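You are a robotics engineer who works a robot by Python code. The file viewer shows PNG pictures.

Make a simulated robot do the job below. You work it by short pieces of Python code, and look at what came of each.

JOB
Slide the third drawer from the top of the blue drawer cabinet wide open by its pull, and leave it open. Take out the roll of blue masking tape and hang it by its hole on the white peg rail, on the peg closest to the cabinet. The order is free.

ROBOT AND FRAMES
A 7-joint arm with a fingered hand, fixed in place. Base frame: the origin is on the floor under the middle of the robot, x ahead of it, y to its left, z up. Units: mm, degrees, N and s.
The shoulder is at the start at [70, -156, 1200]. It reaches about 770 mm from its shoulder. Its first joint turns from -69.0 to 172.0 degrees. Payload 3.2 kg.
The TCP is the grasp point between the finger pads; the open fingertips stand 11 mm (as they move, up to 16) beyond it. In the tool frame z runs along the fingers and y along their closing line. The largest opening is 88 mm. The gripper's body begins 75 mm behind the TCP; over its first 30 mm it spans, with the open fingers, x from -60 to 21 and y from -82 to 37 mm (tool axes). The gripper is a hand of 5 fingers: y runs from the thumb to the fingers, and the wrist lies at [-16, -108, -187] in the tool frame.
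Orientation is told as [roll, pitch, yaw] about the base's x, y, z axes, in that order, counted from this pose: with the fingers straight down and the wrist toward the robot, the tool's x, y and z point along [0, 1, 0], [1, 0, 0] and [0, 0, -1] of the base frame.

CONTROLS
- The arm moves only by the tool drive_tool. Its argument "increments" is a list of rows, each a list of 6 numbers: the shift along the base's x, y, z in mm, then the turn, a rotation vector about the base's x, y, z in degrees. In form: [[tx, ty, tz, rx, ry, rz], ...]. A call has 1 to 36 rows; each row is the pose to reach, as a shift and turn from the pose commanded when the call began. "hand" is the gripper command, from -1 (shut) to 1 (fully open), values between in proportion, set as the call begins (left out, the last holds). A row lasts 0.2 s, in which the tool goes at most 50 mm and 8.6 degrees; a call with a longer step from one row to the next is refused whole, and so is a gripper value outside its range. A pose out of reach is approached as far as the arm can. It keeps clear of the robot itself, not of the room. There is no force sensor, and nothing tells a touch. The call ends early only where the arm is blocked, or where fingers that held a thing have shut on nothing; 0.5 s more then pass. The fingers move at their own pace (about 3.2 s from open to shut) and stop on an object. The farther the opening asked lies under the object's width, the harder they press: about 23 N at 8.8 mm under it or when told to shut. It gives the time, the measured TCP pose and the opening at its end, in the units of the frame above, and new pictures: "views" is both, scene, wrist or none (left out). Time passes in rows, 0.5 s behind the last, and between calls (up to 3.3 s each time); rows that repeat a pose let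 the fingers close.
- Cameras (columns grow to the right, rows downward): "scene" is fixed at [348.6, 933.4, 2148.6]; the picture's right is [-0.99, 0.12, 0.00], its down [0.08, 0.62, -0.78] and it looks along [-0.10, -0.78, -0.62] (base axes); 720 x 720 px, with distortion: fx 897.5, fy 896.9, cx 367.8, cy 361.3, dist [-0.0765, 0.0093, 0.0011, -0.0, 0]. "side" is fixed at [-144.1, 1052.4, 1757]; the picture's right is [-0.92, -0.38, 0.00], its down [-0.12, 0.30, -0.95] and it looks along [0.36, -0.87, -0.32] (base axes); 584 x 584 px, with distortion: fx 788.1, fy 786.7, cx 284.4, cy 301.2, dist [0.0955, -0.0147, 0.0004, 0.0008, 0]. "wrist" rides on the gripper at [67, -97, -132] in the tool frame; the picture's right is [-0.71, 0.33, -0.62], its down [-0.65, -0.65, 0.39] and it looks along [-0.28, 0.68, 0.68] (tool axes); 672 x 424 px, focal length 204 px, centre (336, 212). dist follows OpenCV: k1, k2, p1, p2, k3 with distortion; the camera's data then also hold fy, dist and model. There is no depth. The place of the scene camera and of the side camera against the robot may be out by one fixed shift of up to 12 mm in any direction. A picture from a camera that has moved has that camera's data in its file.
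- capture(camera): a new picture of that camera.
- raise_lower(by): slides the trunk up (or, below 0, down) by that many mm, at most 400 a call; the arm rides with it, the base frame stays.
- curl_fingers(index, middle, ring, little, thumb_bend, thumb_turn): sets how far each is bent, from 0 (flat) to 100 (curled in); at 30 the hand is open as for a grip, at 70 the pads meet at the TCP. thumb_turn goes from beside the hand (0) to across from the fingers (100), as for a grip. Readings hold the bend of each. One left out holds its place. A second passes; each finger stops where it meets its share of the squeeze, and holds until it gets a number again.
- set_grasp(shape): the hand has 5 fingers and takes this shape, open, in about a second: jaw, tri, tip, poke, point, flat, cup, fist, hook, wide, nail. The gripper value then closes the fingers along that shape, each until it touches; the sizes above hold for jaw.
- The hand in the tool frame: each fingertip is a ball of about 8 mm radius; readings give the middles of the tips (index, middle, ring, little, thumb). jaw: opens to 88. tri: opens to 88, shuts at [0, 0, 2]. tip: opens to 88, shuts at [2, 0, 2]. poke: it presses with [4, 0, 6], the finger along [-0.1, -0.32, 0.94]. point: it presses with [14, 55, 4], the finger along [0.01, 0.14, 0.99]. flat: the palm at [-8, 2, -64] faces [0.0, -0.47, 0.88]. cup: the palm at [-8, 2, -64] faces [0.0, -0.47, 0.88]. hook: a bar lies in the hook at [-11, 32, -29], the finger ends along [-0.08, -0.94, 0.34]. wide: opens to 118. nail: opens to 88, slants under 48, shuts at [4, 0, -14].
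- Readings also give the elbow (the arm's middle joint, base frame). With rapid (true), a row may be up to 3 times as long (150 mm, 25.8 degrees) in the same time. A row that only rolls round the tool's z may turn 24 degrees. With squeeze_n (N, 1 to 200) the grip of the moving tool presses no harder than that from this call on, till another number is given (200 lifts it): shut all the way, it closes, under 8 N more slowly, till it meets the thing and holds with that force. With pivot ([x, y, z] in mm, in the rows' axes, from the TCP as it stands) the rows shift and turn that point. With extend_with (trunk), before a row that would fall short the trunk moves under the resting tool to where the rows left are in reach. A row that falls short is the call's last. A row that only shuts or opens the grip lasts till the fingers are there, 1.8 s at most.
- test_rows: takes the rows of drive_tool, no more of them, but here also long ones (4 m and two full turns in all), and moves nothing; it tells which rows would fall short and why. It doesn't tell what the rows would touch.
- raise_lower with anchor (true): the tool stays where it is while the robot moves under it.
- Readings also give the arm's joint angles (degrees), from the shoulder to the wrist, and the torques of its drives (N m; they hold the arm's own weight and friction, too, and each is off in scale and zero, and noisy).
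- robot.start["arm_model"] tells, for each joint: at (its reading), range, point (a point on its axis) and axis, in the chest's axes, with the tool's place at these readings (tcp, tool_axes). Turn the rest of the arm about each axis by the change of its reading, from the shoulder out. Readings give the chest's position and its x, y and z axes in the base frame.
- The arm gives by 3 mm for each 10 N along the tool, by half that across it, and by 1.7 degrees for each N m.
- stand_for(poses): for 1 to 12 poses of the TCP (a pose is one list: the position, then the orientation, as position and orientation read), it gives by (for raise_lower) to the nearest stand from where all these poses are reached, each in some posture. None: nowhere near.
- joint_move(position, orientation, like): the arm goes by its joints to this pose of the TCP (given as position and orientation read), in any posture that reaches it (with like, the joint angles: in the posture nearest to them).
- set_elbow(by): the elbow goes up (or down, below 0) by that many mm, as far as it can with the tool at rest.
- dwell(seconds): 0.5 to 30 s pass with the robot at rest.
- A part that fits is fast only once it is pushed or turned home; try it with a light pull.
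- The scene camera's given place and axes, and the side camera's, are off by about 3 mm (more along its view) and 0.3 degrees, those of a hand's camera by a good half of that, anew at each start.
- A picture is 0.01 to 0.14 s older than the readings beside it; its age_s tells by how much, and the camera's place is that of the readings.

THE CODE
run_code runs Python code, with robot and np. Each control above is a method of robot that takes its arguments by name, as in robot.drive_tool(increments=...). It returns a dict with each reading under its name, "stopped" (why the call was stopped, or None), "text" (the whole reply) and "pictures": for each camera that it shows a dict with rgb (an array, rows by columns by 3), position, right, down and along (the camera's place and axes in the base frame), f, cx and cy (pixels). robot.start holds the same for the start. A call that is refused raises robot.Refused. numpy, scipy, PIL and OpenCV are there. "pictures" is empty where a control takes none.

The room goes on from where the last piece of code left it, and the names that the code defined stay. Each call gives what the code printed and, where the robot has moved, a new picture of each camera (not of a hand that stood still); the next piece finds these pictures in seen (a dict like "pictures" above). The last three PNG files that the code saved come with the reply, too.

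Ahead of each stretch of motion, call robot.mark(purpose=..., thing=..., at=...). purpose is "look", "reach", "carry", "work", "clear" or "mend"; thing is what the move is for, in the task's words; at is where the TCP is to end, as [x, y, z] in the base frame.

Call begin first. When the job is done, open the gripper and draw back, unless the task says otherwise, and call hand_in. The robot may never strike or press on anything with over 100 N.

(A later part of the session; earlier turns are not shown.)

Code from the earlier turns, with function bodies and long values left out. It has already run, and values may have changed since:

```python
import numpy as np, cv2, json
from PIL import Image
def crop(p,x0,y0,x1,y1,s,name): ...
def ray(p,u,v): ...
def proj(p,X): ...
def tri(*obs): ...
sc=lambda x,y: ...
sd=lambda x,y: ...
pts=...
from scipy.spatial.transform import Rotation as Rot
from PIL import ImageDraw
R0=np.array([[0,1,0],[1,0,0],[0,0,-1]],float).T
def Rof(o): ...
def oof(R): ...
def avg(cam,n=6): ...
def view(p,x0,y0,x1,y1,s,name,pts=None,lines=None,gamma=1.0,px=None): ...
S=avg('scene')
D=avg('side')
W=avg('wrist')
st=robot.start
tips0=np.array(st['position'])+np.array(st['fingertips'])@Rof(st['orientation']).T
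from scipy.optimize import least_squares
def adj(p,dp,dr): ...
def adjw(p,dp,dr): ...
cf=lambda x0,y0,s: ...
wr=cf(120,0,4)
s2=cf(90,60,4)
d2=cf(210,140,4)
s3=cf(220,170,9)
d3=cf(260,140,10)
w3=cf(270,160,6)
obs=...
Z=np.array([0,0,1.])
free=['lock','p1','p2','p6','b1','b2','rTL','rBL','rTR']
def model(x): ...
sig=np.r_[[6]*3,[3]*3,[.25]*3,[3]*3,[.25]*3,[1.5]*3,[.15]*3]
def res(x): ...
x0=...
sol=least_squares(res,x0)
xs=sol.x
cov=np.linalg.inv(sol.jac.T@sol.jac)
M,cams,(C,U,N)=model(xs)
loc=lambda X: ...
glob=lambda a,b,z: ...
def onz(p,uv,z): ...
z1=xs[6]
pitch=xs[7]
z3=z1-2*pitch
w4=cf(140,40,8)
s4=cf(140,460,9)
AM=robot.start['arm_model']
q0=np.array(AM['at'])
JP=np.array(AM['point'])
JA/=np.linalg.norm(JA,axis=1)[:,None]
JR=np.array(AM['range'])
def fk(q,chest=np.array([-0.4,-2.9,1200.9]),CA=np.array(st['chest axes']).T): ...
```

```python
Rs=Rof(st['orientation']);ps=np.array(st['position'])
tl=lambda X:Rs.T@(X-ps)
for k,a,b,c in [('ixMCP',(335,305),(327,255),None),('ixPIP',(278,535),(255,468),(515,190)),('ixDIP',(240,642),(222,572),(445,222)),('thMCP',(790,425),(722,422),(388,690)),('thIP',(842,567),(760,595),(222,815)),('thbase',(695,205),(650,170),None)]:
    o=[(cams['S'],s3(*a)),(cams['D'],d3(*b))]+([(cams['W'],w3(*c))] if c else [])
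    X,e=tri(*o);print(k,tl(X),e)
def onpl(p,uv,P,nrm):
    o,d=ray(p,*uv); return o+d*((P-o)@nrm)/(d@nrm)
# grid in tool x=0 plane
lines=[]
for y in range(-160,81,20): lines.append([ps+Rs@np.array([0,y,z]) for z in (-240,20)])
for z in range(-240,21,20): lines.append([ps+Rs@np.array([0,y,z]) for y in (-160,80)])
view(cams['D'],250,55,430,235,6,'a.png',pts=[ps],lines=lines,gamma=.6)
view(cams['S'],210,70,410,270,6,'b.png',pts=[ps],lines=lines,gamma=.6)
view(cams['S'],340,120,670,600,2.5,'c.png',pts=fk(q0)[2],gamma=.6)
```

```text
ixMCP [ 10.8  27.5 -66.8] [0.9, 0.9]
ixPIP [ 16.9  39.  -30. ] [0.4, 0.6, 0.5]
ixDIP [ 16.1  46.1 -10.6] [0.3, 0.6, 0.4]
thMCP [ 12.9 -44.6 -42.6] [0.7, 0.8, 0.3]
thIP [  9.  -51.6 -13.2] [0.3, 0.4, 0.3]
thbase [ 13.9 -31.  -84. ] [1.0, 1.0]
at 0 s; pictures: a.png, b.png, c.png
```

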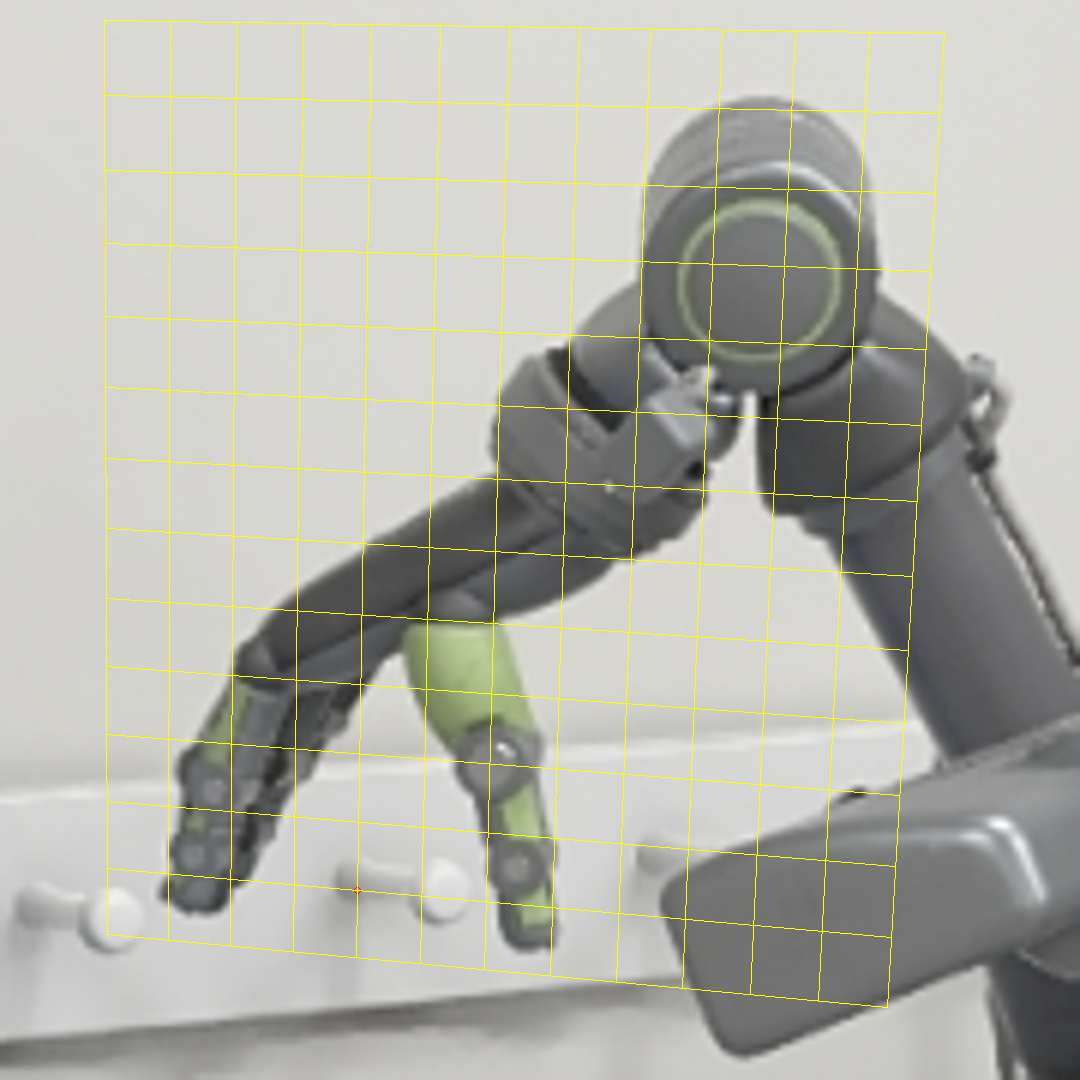

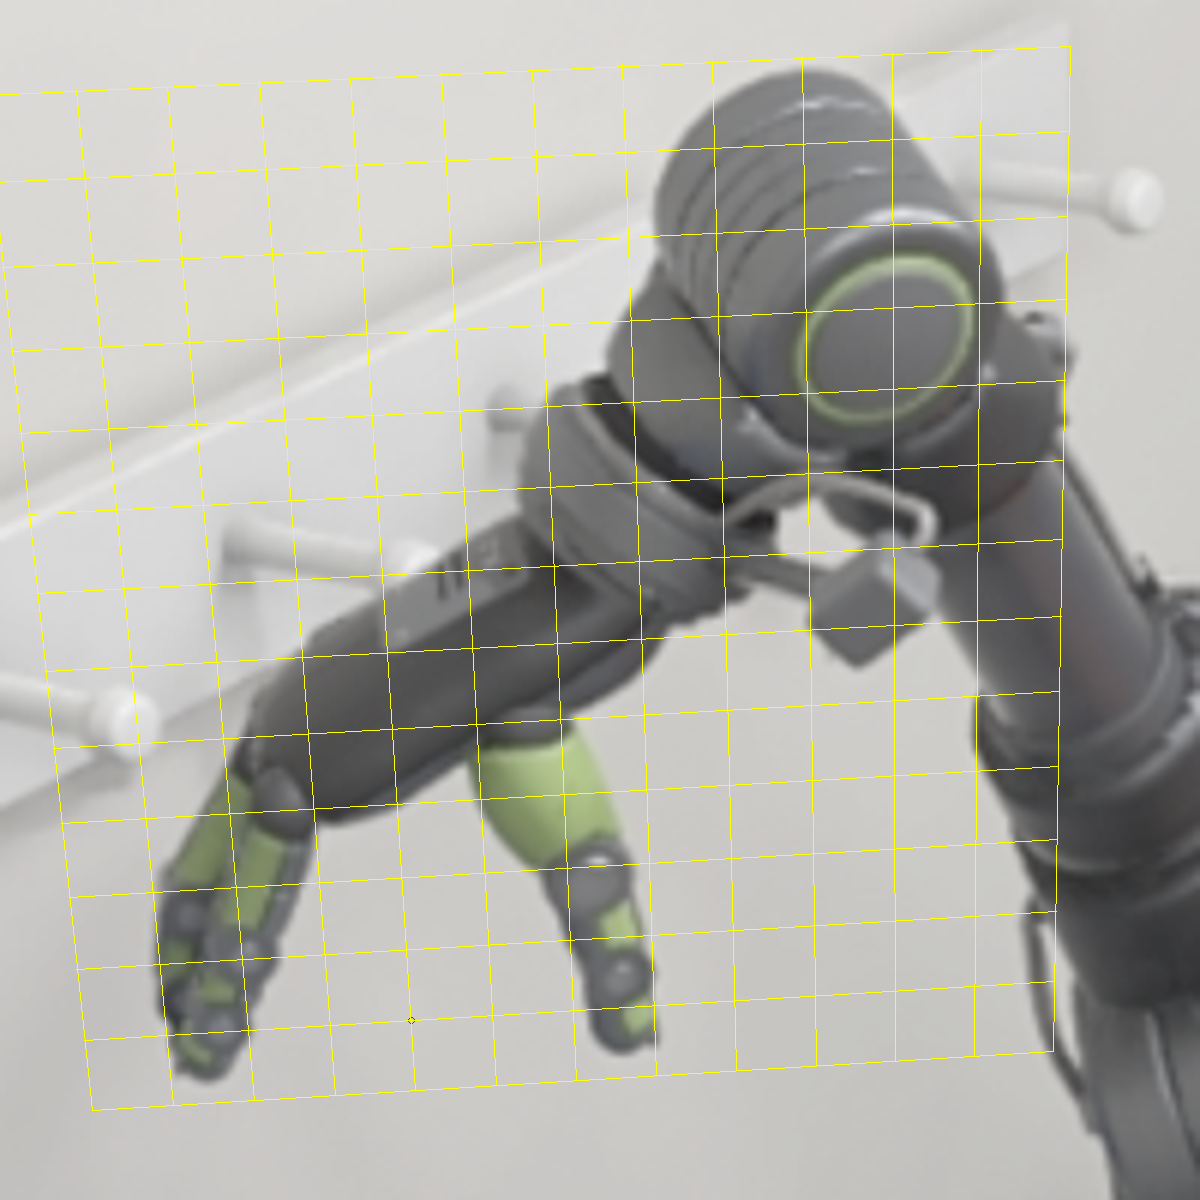

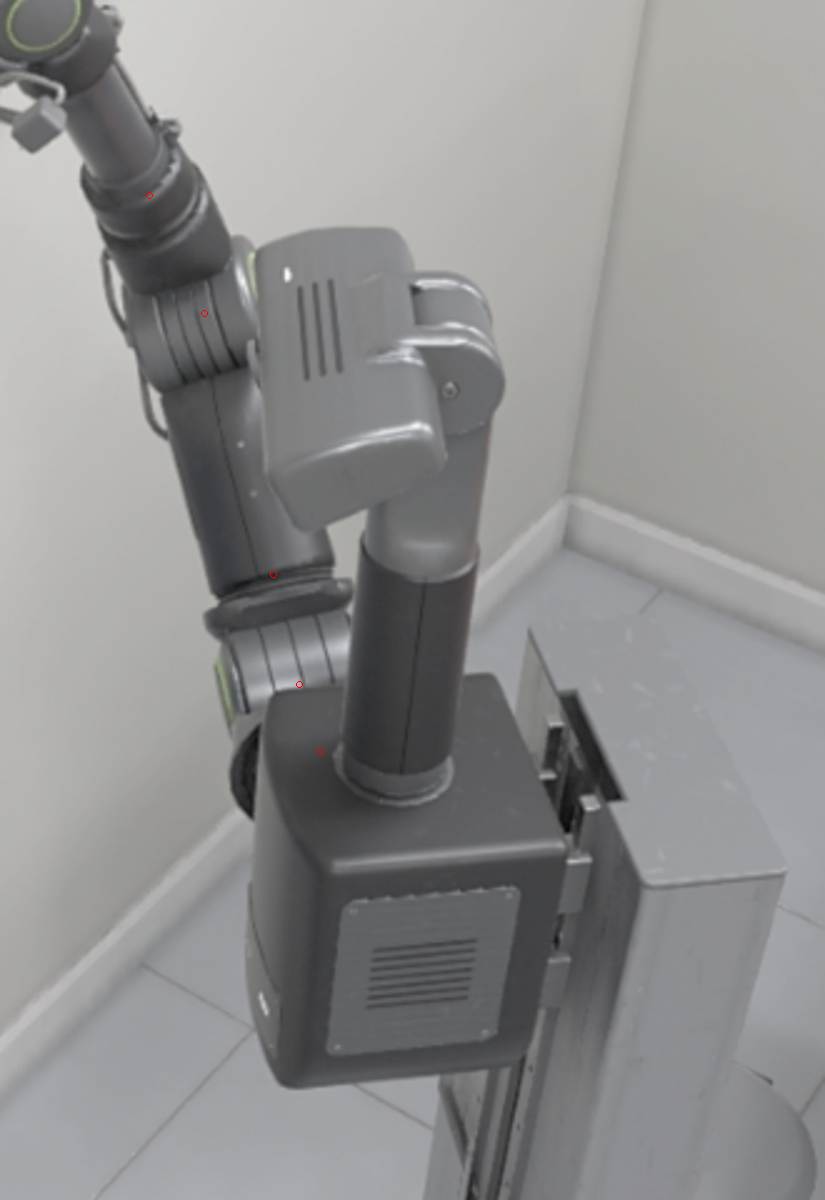

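```python
def rv(a,deg):
    a=np.array(a,float);a=a/np.linalg.norm(a);t=np.radians(deg);K=np.array([[0,-a[2],a[1]],[a[2],0,-a[0]],[-a[1],a[0],0]])
    return np.eye(3)+np.sin(t)*K+(1-np.cos(t))*K@K
CA=np.array(st['chest axes']).T; TA=np.array(AM['tool_axes']).T; TP=np.array(AM['tcp'])
def fk(q,h=1200.9):
    chest=np.array([-0.4,-4.0,h-.5]);R=np.eye(3);t=np.zeros(3);P=[];A=[]
    for i in range(7):
        P.append(R@JP[i]+t);A.append(R@JA[i]);Ri=rv(JA[i],q[i]-q0[i]);t=t+R@(JP[i]-Ri@JP[i]);R=R@Ri
    return chest+CA@(R@TP+t),CA@R@TA,chest+np.array(P)@CA.T,np.array(A)@CA.T
def jac(p,P,A): return np.r_[np.cross(A,p-P).T,A.T*200]
def ik(p,R,q,h=1200.9,it=40):
    q=np.array(q,float)
    for _ in range(it):
        pp,RR,P,A=fk(q,h);e=np.r_[p-pp,200*cv2.Rodrigues(R@RR.T)[0].ravel()]
        if np.linalg.norm(e)<.2: break
        J=jac(pp,P,A)
        for k in range(2):
            dq=J.T@np.linalg.solve(J@J.T+100*np.eye(6),e)
            lim=((q<=JR[:,0])&(dq<0))|((q>=JR[:,1])&(dq>0))
            if not lim.any(): break
            J[:,lim]=0
        dq=np.degrees(dq);dq*=min(1,25/max(1e-9,abs(dq).max()));q=np.clip(q+dq,JR[:,0],JR[:,1])
    return q,np.linalg.norm(e)
def seg(a,b,r,r2=None,k=None):
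    a=np.array(a,float);b=np.array(b,float);r2=r if r2 is None else r2
    k=k or max(2,int(np.linalg.norm(b-a)/(min(r,r2)*.7))+1)
    return np.c_[np.linspace(a,b,k),np.linspace(r,r2,k)]
def hand(op):
    f=op/88;L=[]
    op_t=np.array([[9,50,-1],[-10,52,3],[-28,51,-1],[-45,47,-20],[0,-53,2.]]);sh_t=np.array([[9,8,1],[-10,8,3],[-28,8,0],[-44,10,-12],[0,-9,2.]])
    tp=sh_t+(op_t-sh_t)*f;tp[:,2]+=4*4*f*(1-f)
    for m,t in zip([[9,25,-67],[-11,26,-68],[-30,22,-70],[-49,15,-73]],tp): L.append(seg(m,t,12,9))
    L+= [seg([4,-30,-84],[2,-24-21*f,-43],17,13),seg([2,-24-21*f,-43],tp[4],12,9)]
    for x in (4,-18,-42): L.append(seg([x,16,-76],[x*.6-6,-55,-118],17,22))
    L+=[seg([-16,-66,-131],[-16,-108,-187],35,35),seg([20,-85,-140],[70,-102,-140],14,20)]
    return np.vstack(L)
def box(X,lo,hi):
    lo=np.array(lo);hi=np.array(hi);d=np.abs(X-(lo+hi)/2)-(hi-lo)/2
    return np.linalg.norm(np.maximum(d,0),axis=1)+np.minimum(d.max(1),0)
def cap(X,a,b,r):
    a=np.array(a,float);b=np.array(b,float);t=np.clip((X-a)@(b-a)/((b-a)@(b-a)),0,1);return np.linalg.norm(X-a-t[:,None]*(b-a),axis=1)-r
BOW=[(55,0),(50,24),(41,35),(25,39),(0,41.5)]
def bow(Y,n0,z):
    Y=Y.copy();Y[:,0]=abs(Y[:,0]);return np.min([cap(Y,(a[0],a[1]+n0,z),(b[0],b[1]+n0,z),5) for a,b in zip(BOW,BOW[1:])],0)
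def locs(X): return np.c_[(X-C)@U,(X-C)@N,X[:,2]]
ZF=1118;ZS=1200
def env(Sp,tr):
    Y=locs(Sp[:,:3]);r=Sp[:,3];o={}
    o['cab']=box(Y,(-139,-400,0),(139,0,1417));o['wall']=Y[:,1]+389
    o['pulls']=np.min([bow(Y,0,z1-i*pitch) for i in (0,1,3,4)],0)
    o['pull3']=bow(Y,tr,z3);o['front']=box(Y,(-116,tr-18,z3-47),(116,tr,z3+47))
    Ya=Y.copy();Ya[:,0]=abs(Ya[:,0])
    o['dr']=np.minimum(box(Ya,(102,-50,z3-47),(114,tr,ZS)),box(Y,(-114,-50,z3-47),(114,tr,ZF)))
    o['pegs']=np.min([cap(Y,(-300-126*i,-389,1397),(-300-126*i,-320,1407),10) for i in range(3)],0)
    return {k:float((v-r).min()) for k,v in o.items()}
def selfc(Sp,h):
    X=Sp[:,:3]-[0,0,h-1200.9];r=Sp[:,3]
    d=np.min([box(X,(-30,-50,1070),(110,45,1250))-15,cap(X,(48,0,1260),(48,0,1540),38),box(X,(60,-90,1510),(150,82,1565))-8,box(Sp[:,:3],(-150,-120,0),(-60,120,1280))],0)
    return float((d-r).min())
def arm(q,h):
    p,R,P,A=fk(q,h)
    e0=P[1]+A[2]*215
    return np.vstack([seg(P[2]+A[2]*10,e0,42),seg(P[3]-A[3]*20,P[3]+A[3]*20,42),seg(P[4]-A[4]*50,P[4]+A[4]*20,42),seg(P[4],P[5],33),seg(P[5]-A[5]*22,P[5]+A[5]*22,36)])
def handw(p,R,op,extra=None):
    H=hand(op)
    if extra is not None: H=np.vstack([H,extra])
    return np.c_[p+H[:,:3]@R.T,H[:,3]]
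def mn(d,skip=()):
    k=min((k for k in d if k not in skip),key=d.get);return k,round(d[k])
def Rg(fam,th,lean=0,yaw=0):
    B=np.c_[U,-N,-Z] if fam==1 else np.c_[-U,N,-Z]
    return rv(Z,yaw)@rv(U,-th)@rv(N,-lean)@B
print(locs((Rg(2,50,20)@[-16,-108,-187]+C)[None]),locs((Rg(1,38,25)@[-16,-108,-187]+C)[None]))
rng=np.random.default_rng(0)
def sols(p,R,tr,h=1200.9,k=25):
    out=[]
    for _ in range(k):
        q,e=ik(p,R,rng.uniform(JR[:,0],JR[:,1])*.8,h)
        if e<1:
            a=arm(q,h);m=min((q-JR[:,0]).min(),(JR[:,1]-q).min());c=mn(env(a,tr));s=selfc(np.vstack([a,handw(p,R,40)]),h)
            out.append((round(min(m*2,c[1],s)),q.round(),c,round(s)))
    return sorted(out,key=lambda t:-t[0])
for fam,th,le,tr in [(1,40,25,0),(1,5,25,250),(1,5,30,300),(2,55,0,0),(2,55,15,0),(2,65,15,0),(2,55,15,250),(2,55,15,300),(2,35,15,300),(2,30,15,340)]:
    p=glob(0,41+tr,z3);R=Rg(fam,th,le)
    print((fam,th,le,tr),mn(env(handw(p,R,36),tr),('pull3',)),sols(p,R,tr)[:1], robot.stand_for(poses=[list(p)+list(oof(R))])['text'])
```

```text
[[-48.9  69.4 199.2]] [[-93.5 185.3  61.7]]
(1, 40, 25, 0) ('front', 3) [(30, array([142.,   2.,  61., 119.,  66., 100., -28.]), ('cab', 100), 56)] by: 0.0
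(1, 5, 25, 250) ('front', 5) [(6, array([129., -19.,  97.,  96.,  90., 112., -18.]), ('front', 102), 26)] by: -100.0
(1, 5, 30, 300) ('front', 5) [] by: None
(2, 55, 0, 0) ('cab', 12) [(32, array([144.,  -3.,  53.,  77., -45., -82., -78.]), ('pulls', 32), 48)] by: 0.0
(2, 55, 15, 0) ('front', 12) [(32, array([139.,  13.,  66.,  93., -63., -76., -76.]), ('pulls', 32), 71)] by: 0.0
(2, 65, 15, 0) ('cab', 15) [(55, array([136.,  11.,  70.,  96., 105.,  82., 110.]), ('cab', 55), 69)] by: 0.0
(2, 55, 15, 250) ('front', 12) [(7, array([136., -20.,  91.,  80., 116.,  90., 132.]), ('cab', 125), 24)] by: None
(2, 55, 15, 300) ('front', 12) [] by: None
(2, 35, 15, 300) ('front', 7) [(14, array([148., -16.,  83.,  81., 143.,  70., 125.]), ('front', 138), 30)] by: None
(2, 30, 15, 340) ('front', 6) [(7, array([139., -19.,  92.,  77., 133.,  73., 133.]), ('cab', 131), 24)] by: None
at 0 s; pictures: scene, wrist, side
```

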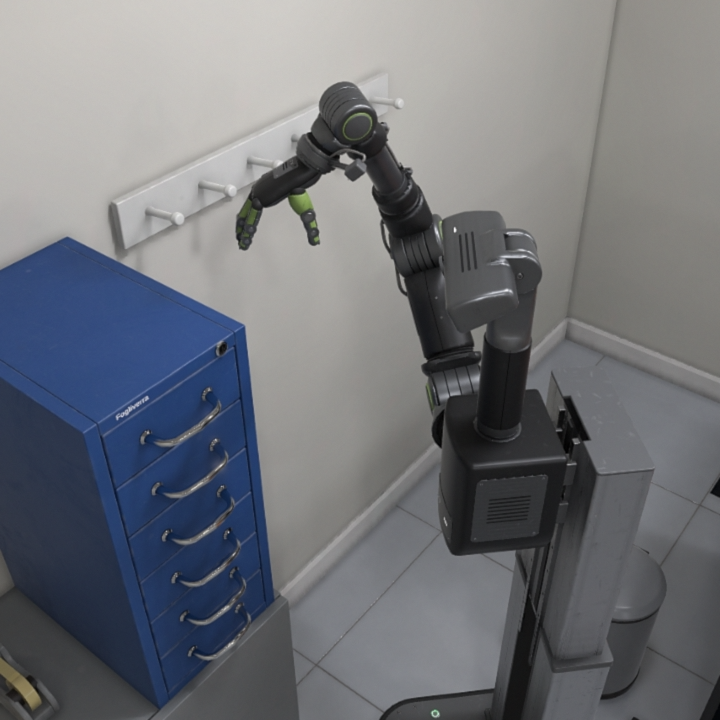

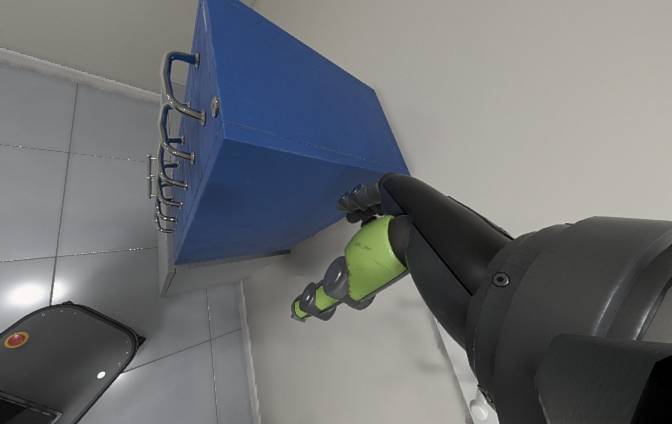

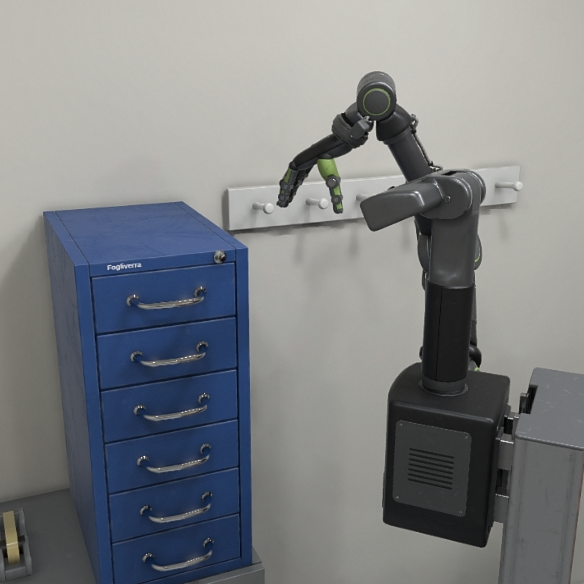

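```python
cmd_p=np.array(st['position'],float);cmd_R=Rof(st['orientation'])
def rows(poses): return [list(map(float,np.r_[p-cmd_p,Rot.from_matrix(R@cmd_R.T).as_rotvec(degrees=True)])) for p,R in poses]
def pullpath(fam,th0,th1,le,yaw0=0,yaw1=0,u=0):
    L=[(glob(-150,90,1330),Rg(fam,th0/2,le,-60 if fam==2 else 20)),(glob(u,100,z3+40),Rg(fam,th0,le,yaw0))]
    for tr in range(0,361,20):
        f=min(1,tr/250);L.append((glob(u,41+tr,z3),Rg(fam,th0+(th1-th0)*f,le,yaw0+(yaw1-yaw0)*f)))
    return L
for a in [(2,55,30,15),(2,55,55,15),(1,40,5,25),(2,60,30,30)]:
    r=robot.test_rows(increments=rows(pullpath(*a)));print(a,r['text'],'\n')
print(r.keys())
```

```text
(2, 55, 30, 15) would fall short: row 20, 21 (row 20: the arm would meet the robot's body; short by 22.0 mm and 0.0 degrees; no clear posture reaches the last pose from here; it does with the tool turned by [9.0, 12.0, 3.0] degrees about the base axes; with extend_with the robot looks for a place from which the rows are in reach)
fingertips at the last pose, as now bent (base frame): [[178.0, 319.0, 1131.0], [190.0, 334.0, 1131.0], [199.0, 348.0, 1139.0], [202.0, 363.0, 1161.0], [248.0, 262.0, 1183.0]] 

(2, 55, 55, 15) would fall short: row 15, 16, 17, 18, 19, 20, 21 (row 15: the arm would meet the robot's body; short by 18.0 mm and 0.0 degrees; no clear posture reaches the last pose from here; it does with the tool turned by [20.0, 9.0, 21.0] degrees about the base axes; with extend_with the robot looks for a place from which the rows are in reach)
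fingertips at the last pose, as now bent (base frame): [[189.0, 308.0, 1116.0], [201.0, 323.0, 1115.0], [208.0, 339.0, 1121.0], [205.0, 360.0, 1137.0], [237.0, 273.0, 1200.0]] 

(1, 40, 5, 25) would fall short: row 14, 15, 16, 17, 18, 19, 20, 21 (row 14: the arm would meet the robot's body; short by 10.0 mm and 1.0 degrees; no clear posture reaches the last pose from here; it does with the tool turned by [18.0, 20.0, 13.0] degrees about the base axes; with extend_with the robot looks for a place from which the rows are in reach)
fingertips at the last pose, as now bent (base frame): [[255.0, 266.0, 1167.0], [246.0, 253.0, 1155.0], [233.0, 240.0, 1151.0], [212.0, 226.0, 1160.0], [178.0, 333.0, 1151.0]] 

(2, 60, 30, 30) would fall short: row 21 (row 21: the arm would meet the robot's body; short by 5.0 mm and 0.0 degrees; another posture of the arm reaches the last pose; with extend_with the robot looks for a place from which the rows are in reach)
fingertips at the last pose, as now bent (base frame): [[179.0, 319.0, 1129.0], [189.0, 335.0, 1134.0], [195.0, 348.0, 1145.0], [192.0, 359.0, 1169.0], [248.0, 263.0, 1183.0]] 

dict_keys(['stopped', 'text', 'would fall short', 'fingertips at the last pose, as now bent (base frame)', 'pictures'])
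at 0 s; pictures: scene, wrist, side
```

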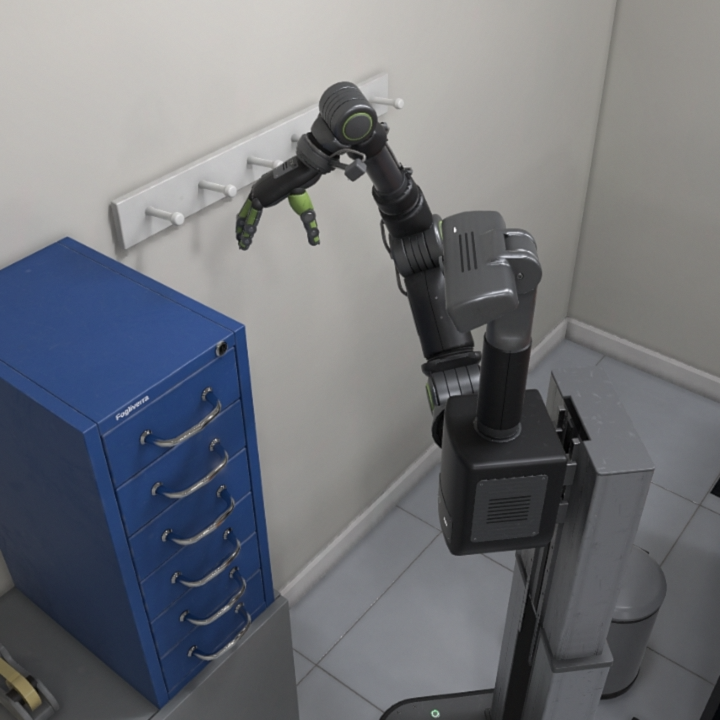

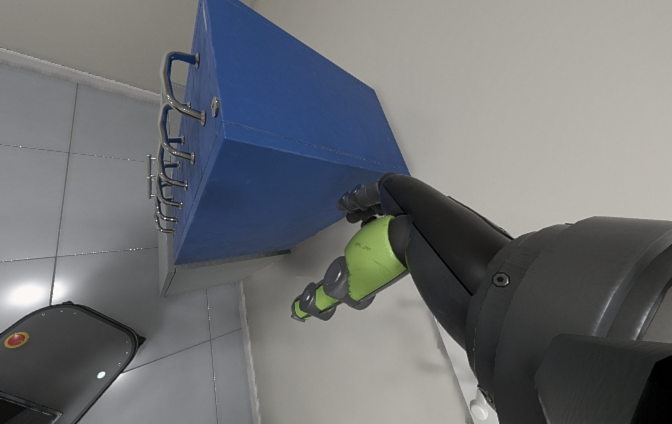

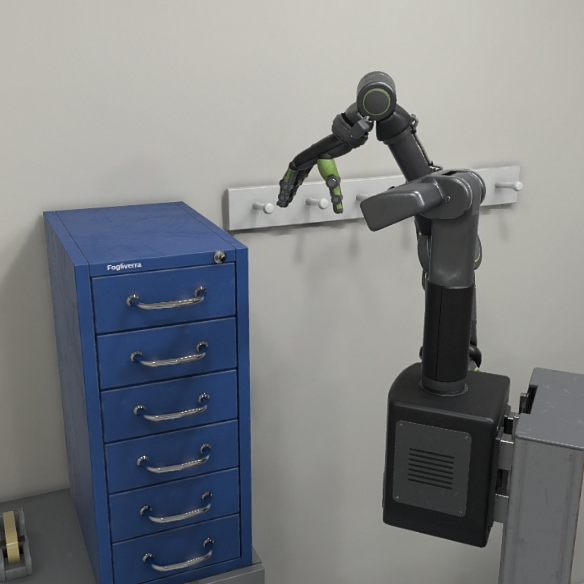

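```python
X,e=tri((cams['D'],cf(250,55,6)(760,282)),(cams['S'],cf(210,70,6)(886,338)));pp,RR,PP,AA=fk(q0);print('J6 cap',X,e,(X-PP[5])@AA[5],X-PP[5],pp)
from scipy.interpolate import CubicSpline
from scipy.spatial.transform import RotationSpline
def smooth(keys,vmax=40,wmax=7.5,ease=True,nmin=3):
    ps_=np.array([k[0] for k in keys]);Rs_=Rot.from_matrix(np.array([k[1] for k in keys]))
    d=np.maximum(np.linalg.norm(np.diff(ps_,axis=0),axis=1)/vmax,np.degrees((Rs_[1:]*Rs_[:-1].inv()).magnitude())/wmax)
    t=np.r_[0,np.cumsum(d)];cs=CubicSpline(t,ps_,bc_type='natural');rs=RotationSpline(t,Rs_)
    tt=np.linspace(0,t[-1],600);P=cs(tt);Q=rs(tt)
    s=np.r_[0,np.cumsum(np.maximum(np.linalg.norm(np.diff(P,axis=0),axis=1)/vmax,np.degrees((Q[1:]*Q[:-1].inv()).magnitude())/wmax))]
    n=nmin
    while True:
        w=np.minimum(1,np.minimum(np.arange(1,n+1),np.arange(n,0,-1))/2.5) if ease else np.ones(n)
        if w.sum()>=s[-1]: break
        n+=1
    ti=np.interp(np.cumsum(w)/w.sum()*s[-1],s,tt)
    return [(cs(a),rs(a).as_matrix()) for a in ti]
cur_q=q0.copy();cur_h=1200.9
def check(path,tr,op,extra=None,q=None,h=None,every=1,skip=()):
    q=cur_q.copy() if q is None else q;h=h or cur_h
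    for i,(p,R) in enumerate(path):
        t=tr[i] if np.ndim(tr) else tr;o=op[i] if np.ndim(op) else op
        q,e=ik(p,R,q,h)
        if i%every==0 or i==len(path)-1:
            a=arm(q,h);H=handw(p,R,o,extra)
            print(i,loc(p).round(),q.round(),round(e),'hand',mn(env(H,t),skip),'arm',mn(env(a,t)),'self',round(selfc(np.vstack([a,H]),h)))
    return q
def gp(tr,th,le=15,u=-6,back=0):
    R=Rg(2,th,le);return glob(u,41+tr,z3)+R[:,2]*(7-back),R
pre=gp(0,58,back=50)
k0=(cmd_p,cmd_R)
def slerp(A,B,f): return Rot.from_rotvec(Rot.from_matrix(B@A.T).as_rotvec()*f).as_matrix()@A
path=smooth([k0,(glob(-170,105,1350),slerp(cmd_R,pre[1],.55)),pre],wmax=8)
q=check(path,0,np.maximum(38,88-5.5*np.arange(len(path))))
check([gp(0,58,back=b) for b in (30,15,0)],0,38,q=q)
print(robot.test_rows(increments=rows(path+[gp(0,58)]+[gp(t,np.interp(t,[0,250],[58,24])) for t in (60,120,200,260,300,320,340,360)]))['text'],len(path))
```

```text
J6 cap [ 226.8 -216.7 1645. ] [0.3, 0.3] -29.502573283288154 [ -9.4  26.3 -10.3] [ 344.3 -226.9 1468.7]
0 [-274.  -50. 1465.] [ 170.   47.   75.   69.  -68. -115.   21.] 0 hand ('cab', 95) arm ('cab', 279) self 84
1 [-267.  -34. 1458.] [ 169.   47.   76.   73.  -66. -115.   19.] 0 hand ('cab', 85) arm ('cab', 271) self 64
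2 [-259.  -14. 1449.] [ 169.   47.   77.   77.  -63. -114.   16.] 0 hand ('cab', 73) arm ('cab', 263) self 41
3 [-251.    6. 1440.] [ 168.   46.   79.   81.  -61. -114.   14.] 0 hand ('cab', 63) arm ('cab', 255) self 21
4 [-242.   24. 1430.] [ 168.   46.   80.   84.  -59. -113.   11.] 0 hand ('cab', 58) arm ('cab', 247) self 6
5 [-233.   42. 1420.] [ 167.   45.   82.   87.  -57. -112.    8.] 0 hand ('cab', 54) arm ('cab', 238) self -4
6 [-223.   58. 1409.] [ 166.   43.   83.   89.  -55. -111.    5.] 0 hand ('cab', 46) arm ('cab', 229) self -12
7 [-213.   72. 1398.] [ 164.   42.   85.   92.  -53. -109.    1.] 0 hand ('cab', 42) arm ('cab', 219) self -18
8 [-202.   84. 1385.] [ 163.   40.   86.   94.  -52. -108.   -3.] 0 hand ('cab', 49) arm ('cab', 209) self -20
9 [-190.   95. 1372.] [ 161.   38.   87.   96.  -52. -106.   -7.] 0 hand ('cab', 60) arm ('cab', 199) self -11
10 [-177.  102. 1357.] [ 159.   36.   88.   97.  -52. -104.  -11.] 0 hand ('cab', 73) arm ('cab', 189) self 4
11 [-162.  107. 1341.] [ 157.   34.   88.   99.  -52. -102.  -16.] 0 hand ('pulls', 80) arm ('cab', 178) self 16
12 [-147.  110. 1325.] [ 154.   32.   88.  100.  -54. -100.  -21.] 0 hand ('pulls', 74) arm ('cab', 164) self 24
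13 [-131.  110. 1306.] [152.  30.  88. 101. -55. -99. -27.] 0 hand ('pulls', 75) arm ('cab', 149) self 36
14 [-114.  107. 1288.] [149.  28.  87. 102. -57. -97. -33.] 0 hand ('pulls', 70) arm ('cab', 134) self 53
15 [ -96.  104. 1268.] [146.  25.  86. 102. -60. -95. -39.] 0 hand ('pulls', 61) arm ('cab', 119) self 74
16 [ -78.   98. 1247.] [143.  23.  85. 102. -62. -93. -45.] 0 hand ('pulls', 50) arm ('cab', 104) self 84
17 [ -59.   92. 1227.] [140.  20.  84. 101. -65. -91. -52.] 0 hand ('pulls', 30) arm ('cab', 90) self 81
18 [ -40.   85. 1205.] [137.  18.  82. 100. -68. -90. -59.] 0 hand ('pulls', 27) arm ('cab', 75) self 78
19 [ -25.   79. 1188.] [134.  16.  80.  98. -71. -88. -65.] 0 hand ('pulls', 33) arm ('cab', 64) self 75
20 [ -17.   76. 1180.] [133.  14.  80.  97. -72. -88. -67.] 0 hand ('pull3', 32) arm ('cab', 59) self 74
0 [ -12.   60. 1169.] [131.  15.  78.  97. -74. -86. -69.] 0 hand ('pull3', 18) arm ('cab', 50) self 75
1 [  -8.   48. 1162.] [130.  16.  77.  96. -75. -85. -70.] 0 hand ('pull3', 13) arm ('cab', 44) self 76
2 [  -4.   35. 1154.] [129.  17.  75.  96. -76. -84. -72.] 0 hand ('cab', 7) arm ('pulls', 37) self 77
would fall short: row 30 (row 30: the arm would meet the robot's body; short by 10.0 mm and 0.0 degrees; no clear posture reaches the last pose from here; it does with the tool turned by [9.0, 11.0, 4.0] degrees about the base axes; with extend_with the robot looks for a place from which the rows are in reach)
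fingertips at the last pose, as now bent (base frame): [[175.0, 316.0, 1130.0], [187.0, 331.0, 1130.0], [197.0, 344.0, 1138.0], [202.0, 357.0, 1161.0], [249.0, 256.0, 1171.0]] 21
at 0 s; pictures: scene, wrist, side
```

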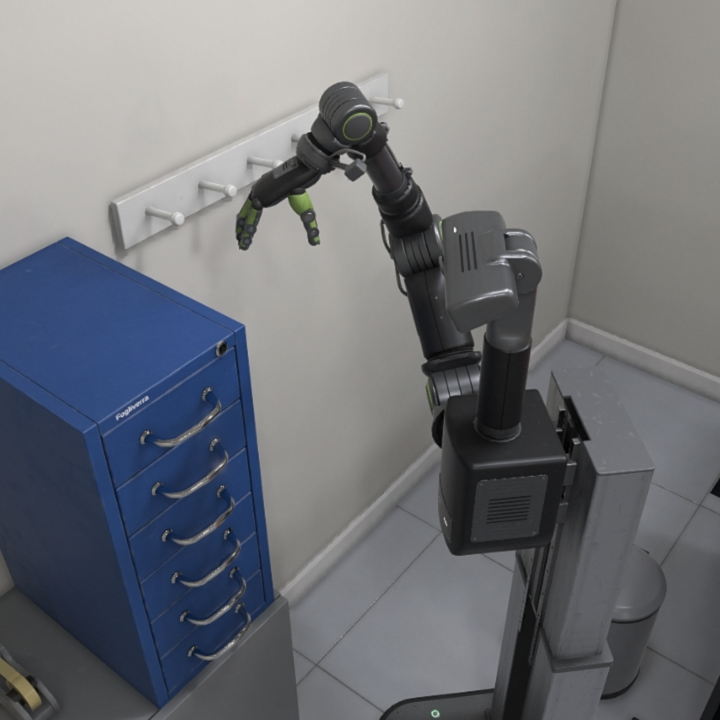

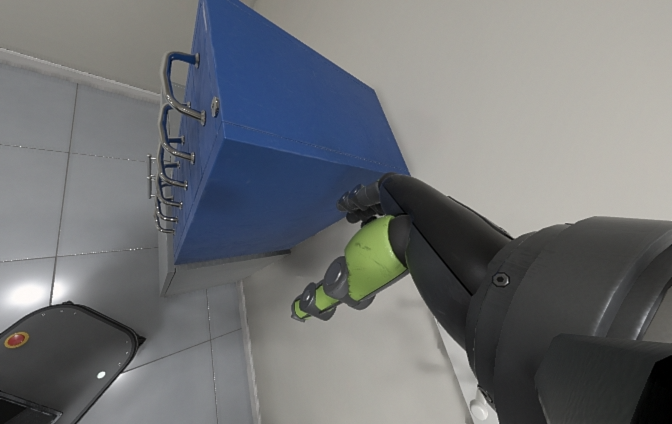

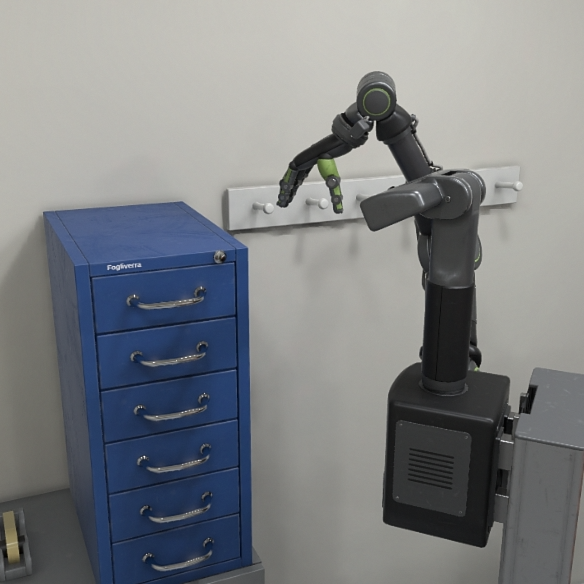

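```python
import time,functools
_hand=hand
@functools.lru_cache(None)
def hand(op): return _hand(op)
def pcost(path,tr,op,extra=None,want=35,q=None,h=None,step=2,wself=40):
    q=cur_q.copy() if q is None else q;h=h or cur_h;c=0
    for i in list(range(1,len(path),step)):
        p,R=path[i];o=op(i) if callable(op) else op
        q,e=ik(p,R,q,h,it=12);a=arm(q,h);H=handw(p,R,round(o),extra)
        c+=(max(0,want-min(env(H,tr).values()))**2+max(0,55-min(env(a,tr).values()))**2+max(0,wself-selfc(np.vstack([a,H]),h))**2+e**2*5+ (np.maximum(0,4-np.minimum(q-JR[:,0],JR[:,1]-q))**2).sum())
    return c*step/100
def plen(k0,path):
    L=[k0]+path
    return sum(np.linalg.norm(b[0]-a[0])/30+np.degrees(np.linalg.norm(cv2.Rodrigues(b[1]@a[1].T)[0]))/10 for a,b in zip(L,L[1:]))
def optim(head,vias,tail,costf,T=25,**kw):
    def mk(x): return head+[(v[0]+x[6*i:6*i+3]*15,Rot.from_rotvec(x[6*i+3:6*i+6]*6,degrees=True).as_matrix()@v[1]) for i,v in enumerate(vias)]+tail
    def f(x):
        path=smooth(mk(x),**kw);return costf(path)+plen(head[0],path)
    x=np.zeros(6*len(vias));b=f(x);t0=time.time();s=1;n=0
    while time.time()-t0<T:
        y=x+rng.normal(size=len(x))*s;c=f(y);n+=1
        if c<b: x,b=y,c;s*=1.3
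        else: s=max(.15,s*.95)
    print('cost',b,'iters',n);return smooth(mk(x),**kw)
path=optim([k0],[(glob(-170,85,1340),slerp(cmd_R,pre[1],.55))],[pre],lambda P:pcost(P,0,lambda i:max(38,88-5*i),want=32),wmax=8)
q=check(path,0,np.maximum(38,88-5*np.arange(len(path))))
```

```text
cost 31.169171666344138 iters 820
0 [-273.  -50. 1457.] [ 169.   48.   74.   71.  -67. -115.   22.] 0 hand ('cab', 90) arm ('cab', 272) self 83
1 [-264.  -33. 1434.] [ 169.   50.   75.   79.  -64. -114.   22.] 0 hand ('cab', 74) arm ('cab', 252) self 65
2 [-253.  -12. 1407.] [ 167.   52.   76.   87.  -61. -113.   22.] 0 hand ('cab', 62) arm ('cab', 227) self 49
3 [-242.    9. 1380.] [ 165.   53.   77.   93.  -58. -111.   21.] 0 hand ('cab', 52) arm ('cab', 203) self 39
4 [-231.   28. 1354.] [ 163.   52.   77.   99.  -55. -109.   19.] 0 hand ('cab', 43) arm ('cab', 175) self 34
5 [-220.   45. 1329.] [ 161.   51.   78.  103.  -53. -107.   17.] 0 hand ('cab', 31) arm ('cab', 148) self 39
6 [-208.   62. 1306.] [ 159.   49.   78.  106.  -51. -104.   14.] 0 hand ('cab', 26) arm ('cab', 124) self 50
7 [-196.   76. 1284.] [ 156.   46.   79.  109.  -51. -102.   11.] 0 hand ('cab', 31) arm ('cab', 106) self 58
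8 [-183.   87. 1265.] [ 154.   42.   79.  110.  -50. -100.    7.] 0 hand ('cab', 43) arm ('cab', 97) self 67
9 [-170.   96. 1248.] [151.  38.  80. 111. -51. -98.   3.] 0 hand ('cab', 57) arm ('cab', 95) self 78
10 [-156.  102. 1234.] [149.  35.  80. 110. -52. -96.  -2.] 0 hand ('pulls', 65) arm ('cab', 100) self 89
11 [-142.  106. 1222.] [146.  31.  81. 110. -54. -95.  -8.] 0 hand ('pulls', 62) arm ('cab', 104) self 95
12 [-127.  107. 1212.] [144.  28.  81. 109. -56. -94. -14.] 0 hand ('pulls', 64) arm ('cab', 101) self 91
13 [-112.  106. 1205.] [142.  25.  81. 107. -58. -93. -20.] 0 hand ('pull3', 68) arm ('cab', 98) self 87
14 [ -98.  104. 1198.] [140.  23.  81. 106. -61. -92. -27.] 0 hand ('pull3', 61) arm ('cab', 94) self 84
15 [ -82.  100. 1193.] [139.  21.  81. 105. -63. -91. -34.] 0 hand ('pull3', 56) arm ('cab', 87) self 82
16 [ -67.   96. 1189.] [137.  19.  81. 103. -66. -91. -41.] 0 hand ('pull3', 51) arm ('cab', 79) self 79
17 [ -52.   90. 1186.] [135.  17.  81. 101. -68. -90. -49.] 0 hand ('pull3', 46) arm ('cab', 72) self 77
18 [ -36.   84. 1183.] [134.  16.  81. 100. -70. -89. -57.] 0 hand ('pull3', 38) arm ('cab', 66) self 76
19 [ -23.   79. 1181.] [133.  15.  80.  98. -72. -89. -64.] 0 hand ('pull3', 34) arm ('cab', 60) self 75
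20 [ -17.   76. 1180.] [132.  15.  80.  97. -73. -88. -67.] 0 hand ('pull3', 32) arm ('cab', 58) self 74
at 0 s; pictures: none, as the robot has not moved
```

```python
LOG=[]
def go(path,op=None,quiet=False,**kw):
    global cmd_p,cmd_R,cur_q,cur_h,last
    if op is not None: kw['hand']=float(np.clip(op/44-1,-1,1))
    r=robot.drive_tool(increments=rows(path),**kw);last=r
    cmd_p,cmd_R=np.array(path[-1][0]),np.array(path[-1][1])
    cur_q=np.array(r['joint angles']);cur_h=r['chest position'][2]
    err=np.array(r['position'])-cmd_p;er=Rot.from_matrix(Rof(r['orientation'])@cmd_R.T).as_rotvec(degrees=True)
    LOG.append((cmd_p,cmd_R,{k:v for k,v in r.items() if k!='pictures'}))
    if not quiet or r['stopped']: print(r['text'])
    print('stopped',r['stopped'],'err(u,n,z)',np.array([err@U,err@N,err[2]]),er,'grip',r['grip_width'])
    return r
def cam(name,n=4,p=None):
    p=p or avg(name,n);e=xs[11:32]
    return adj(p,e[0:3]+e[3:6],e[6:9]) if name=='scene' else adj(p,e[0:3]+e[9:12],e[12:15]) if name=='side' else adjw(p,e[15:18],e[18:21])
def tipsw(r=None):
    r=r or last;return np.array(r['position'])+np.array(r['fingertips'])@Rof(r['orientation']).T
def bowline(tr,z): return [glob(s*a,b+tr,z) for s,B in((1,BOW),(-1,BOW[::-1])) for a,b in B]
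t=robot.test_rows(increments=rows(path));print(t['text'])
if not t['would fall short'] or 'none' in str(t['would fall short']).lower()[:6]:
    robot.mark(purpose='reach',thing='pull of the third drawer from the top',at=gp(0,58)[0].tolist())
    go(path,38)
    W1=cam('wrist');S1=cam('scene');D1=cam('side')
    view(W1,136,60,536,424,3,'a.png',tipsw(),[bowline(0,z1-i*pitch) for i in (1,2,3,4)])
```

```text
every row is in reach
fingertips at the last pose, as now bent (base frame): [[408.0, 66.0, 1136.0], [421.0, 81.0, 1135.0], [427.0, 97.0, 1141.0], [424.0, 118.0, 1156.0], [454.0, 33.0, 1224.0]]
Traceback (most recent call last):
  File "code11", line 21, in <module>
    if not t['would fall short'] or 'none' in str(t['would fall short']).lower()[:6]:
           ~^^^^^^^^^^^^^^^^^^^^
KeyError: 'would fall short'
at 0 s; pictures: scene, wrist, side
```

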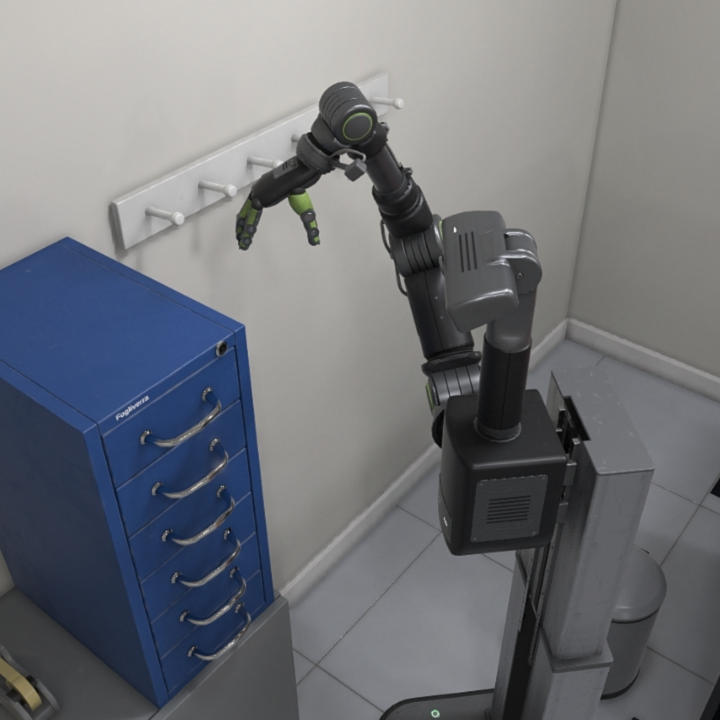

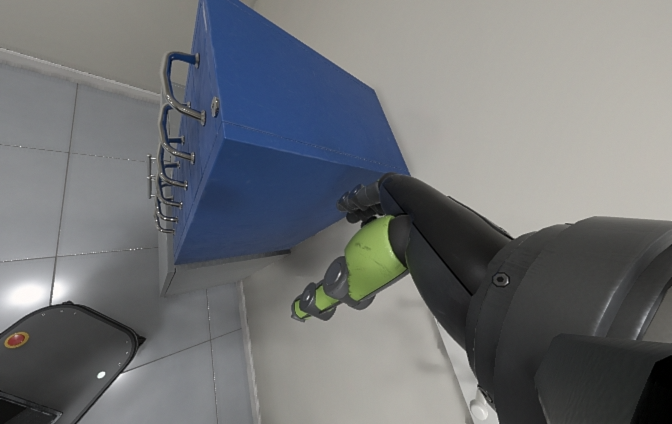

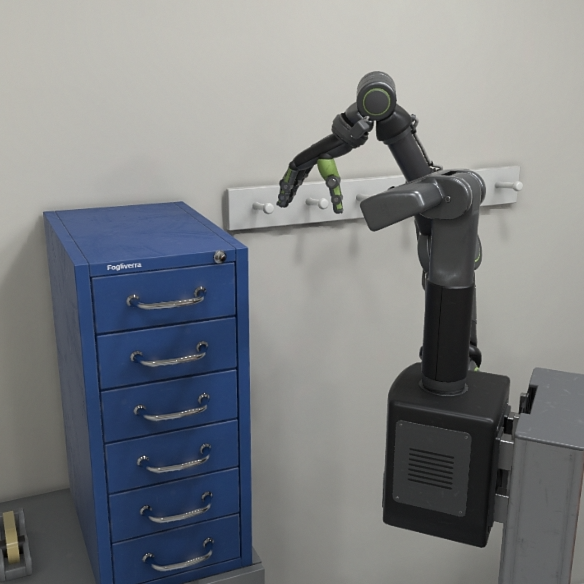

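```python
robot.mark(purpose='reach',thing='pull of the third drawer from the top',at=gp(0,58)[0].tolist())
go(path,38)
W1=cam('wrist');S1=cam('scene');D1=cam('side')
view(W1,136,60,536,424,3,'a.png',tipsw(),[bowline(0,z1-i*pitch) for i in (1,2,3,4)])
view(D1,100,280,280,460,6,'b.png',tipsw(),[bowline(0,z1-i*pitch) for i in (1,2,3,4)],gamma=.7)
```

```text
clock: 4.8
position: [431.5, 53.2, 1179.5]
orientation: [-15.4, 58.2, 134.9]
grip_width: 38.1
shape: jaw
bend: [53.0, 53.0, 53.0, 53.0, 53.0, 100.0]
fingertips: [[7.6, 27.4, 3.1], [-10.5, 26.2, 3.9], [-28.3, 26.4, -0.1], [-44.1, 28.2, -13.0], [0.0, -27.5, 3.1]]
joint angles: [132.4, 14.7, 80.2, 97.9, -72.7, -88.1, -67.0]
joint torques: [7.32, 2.59, 4.39, -3.87, -0.33, -0.03, -0.02]
elbow: [256.1, -194.3, 1365.2]
joints allow a turn about the tool's z of: [180.0, -70.0]
trunk travel left (down, up): [-826.0, 14.0]
chest position: [-0.3, -0.2, 1201.7]
chest axes: [[1.0, 0.0, -0.0005], [0.0, 1.0, 0.0004], [0.0005, -0.0004, 1.0]]
stopped None err(u,n,z) [ 0.6  1.4 -0.2] [ 0.  -0.3  0.1] grip 38.1
at 5 s; pictures: scene, wrist, side, a.png, b.png
```

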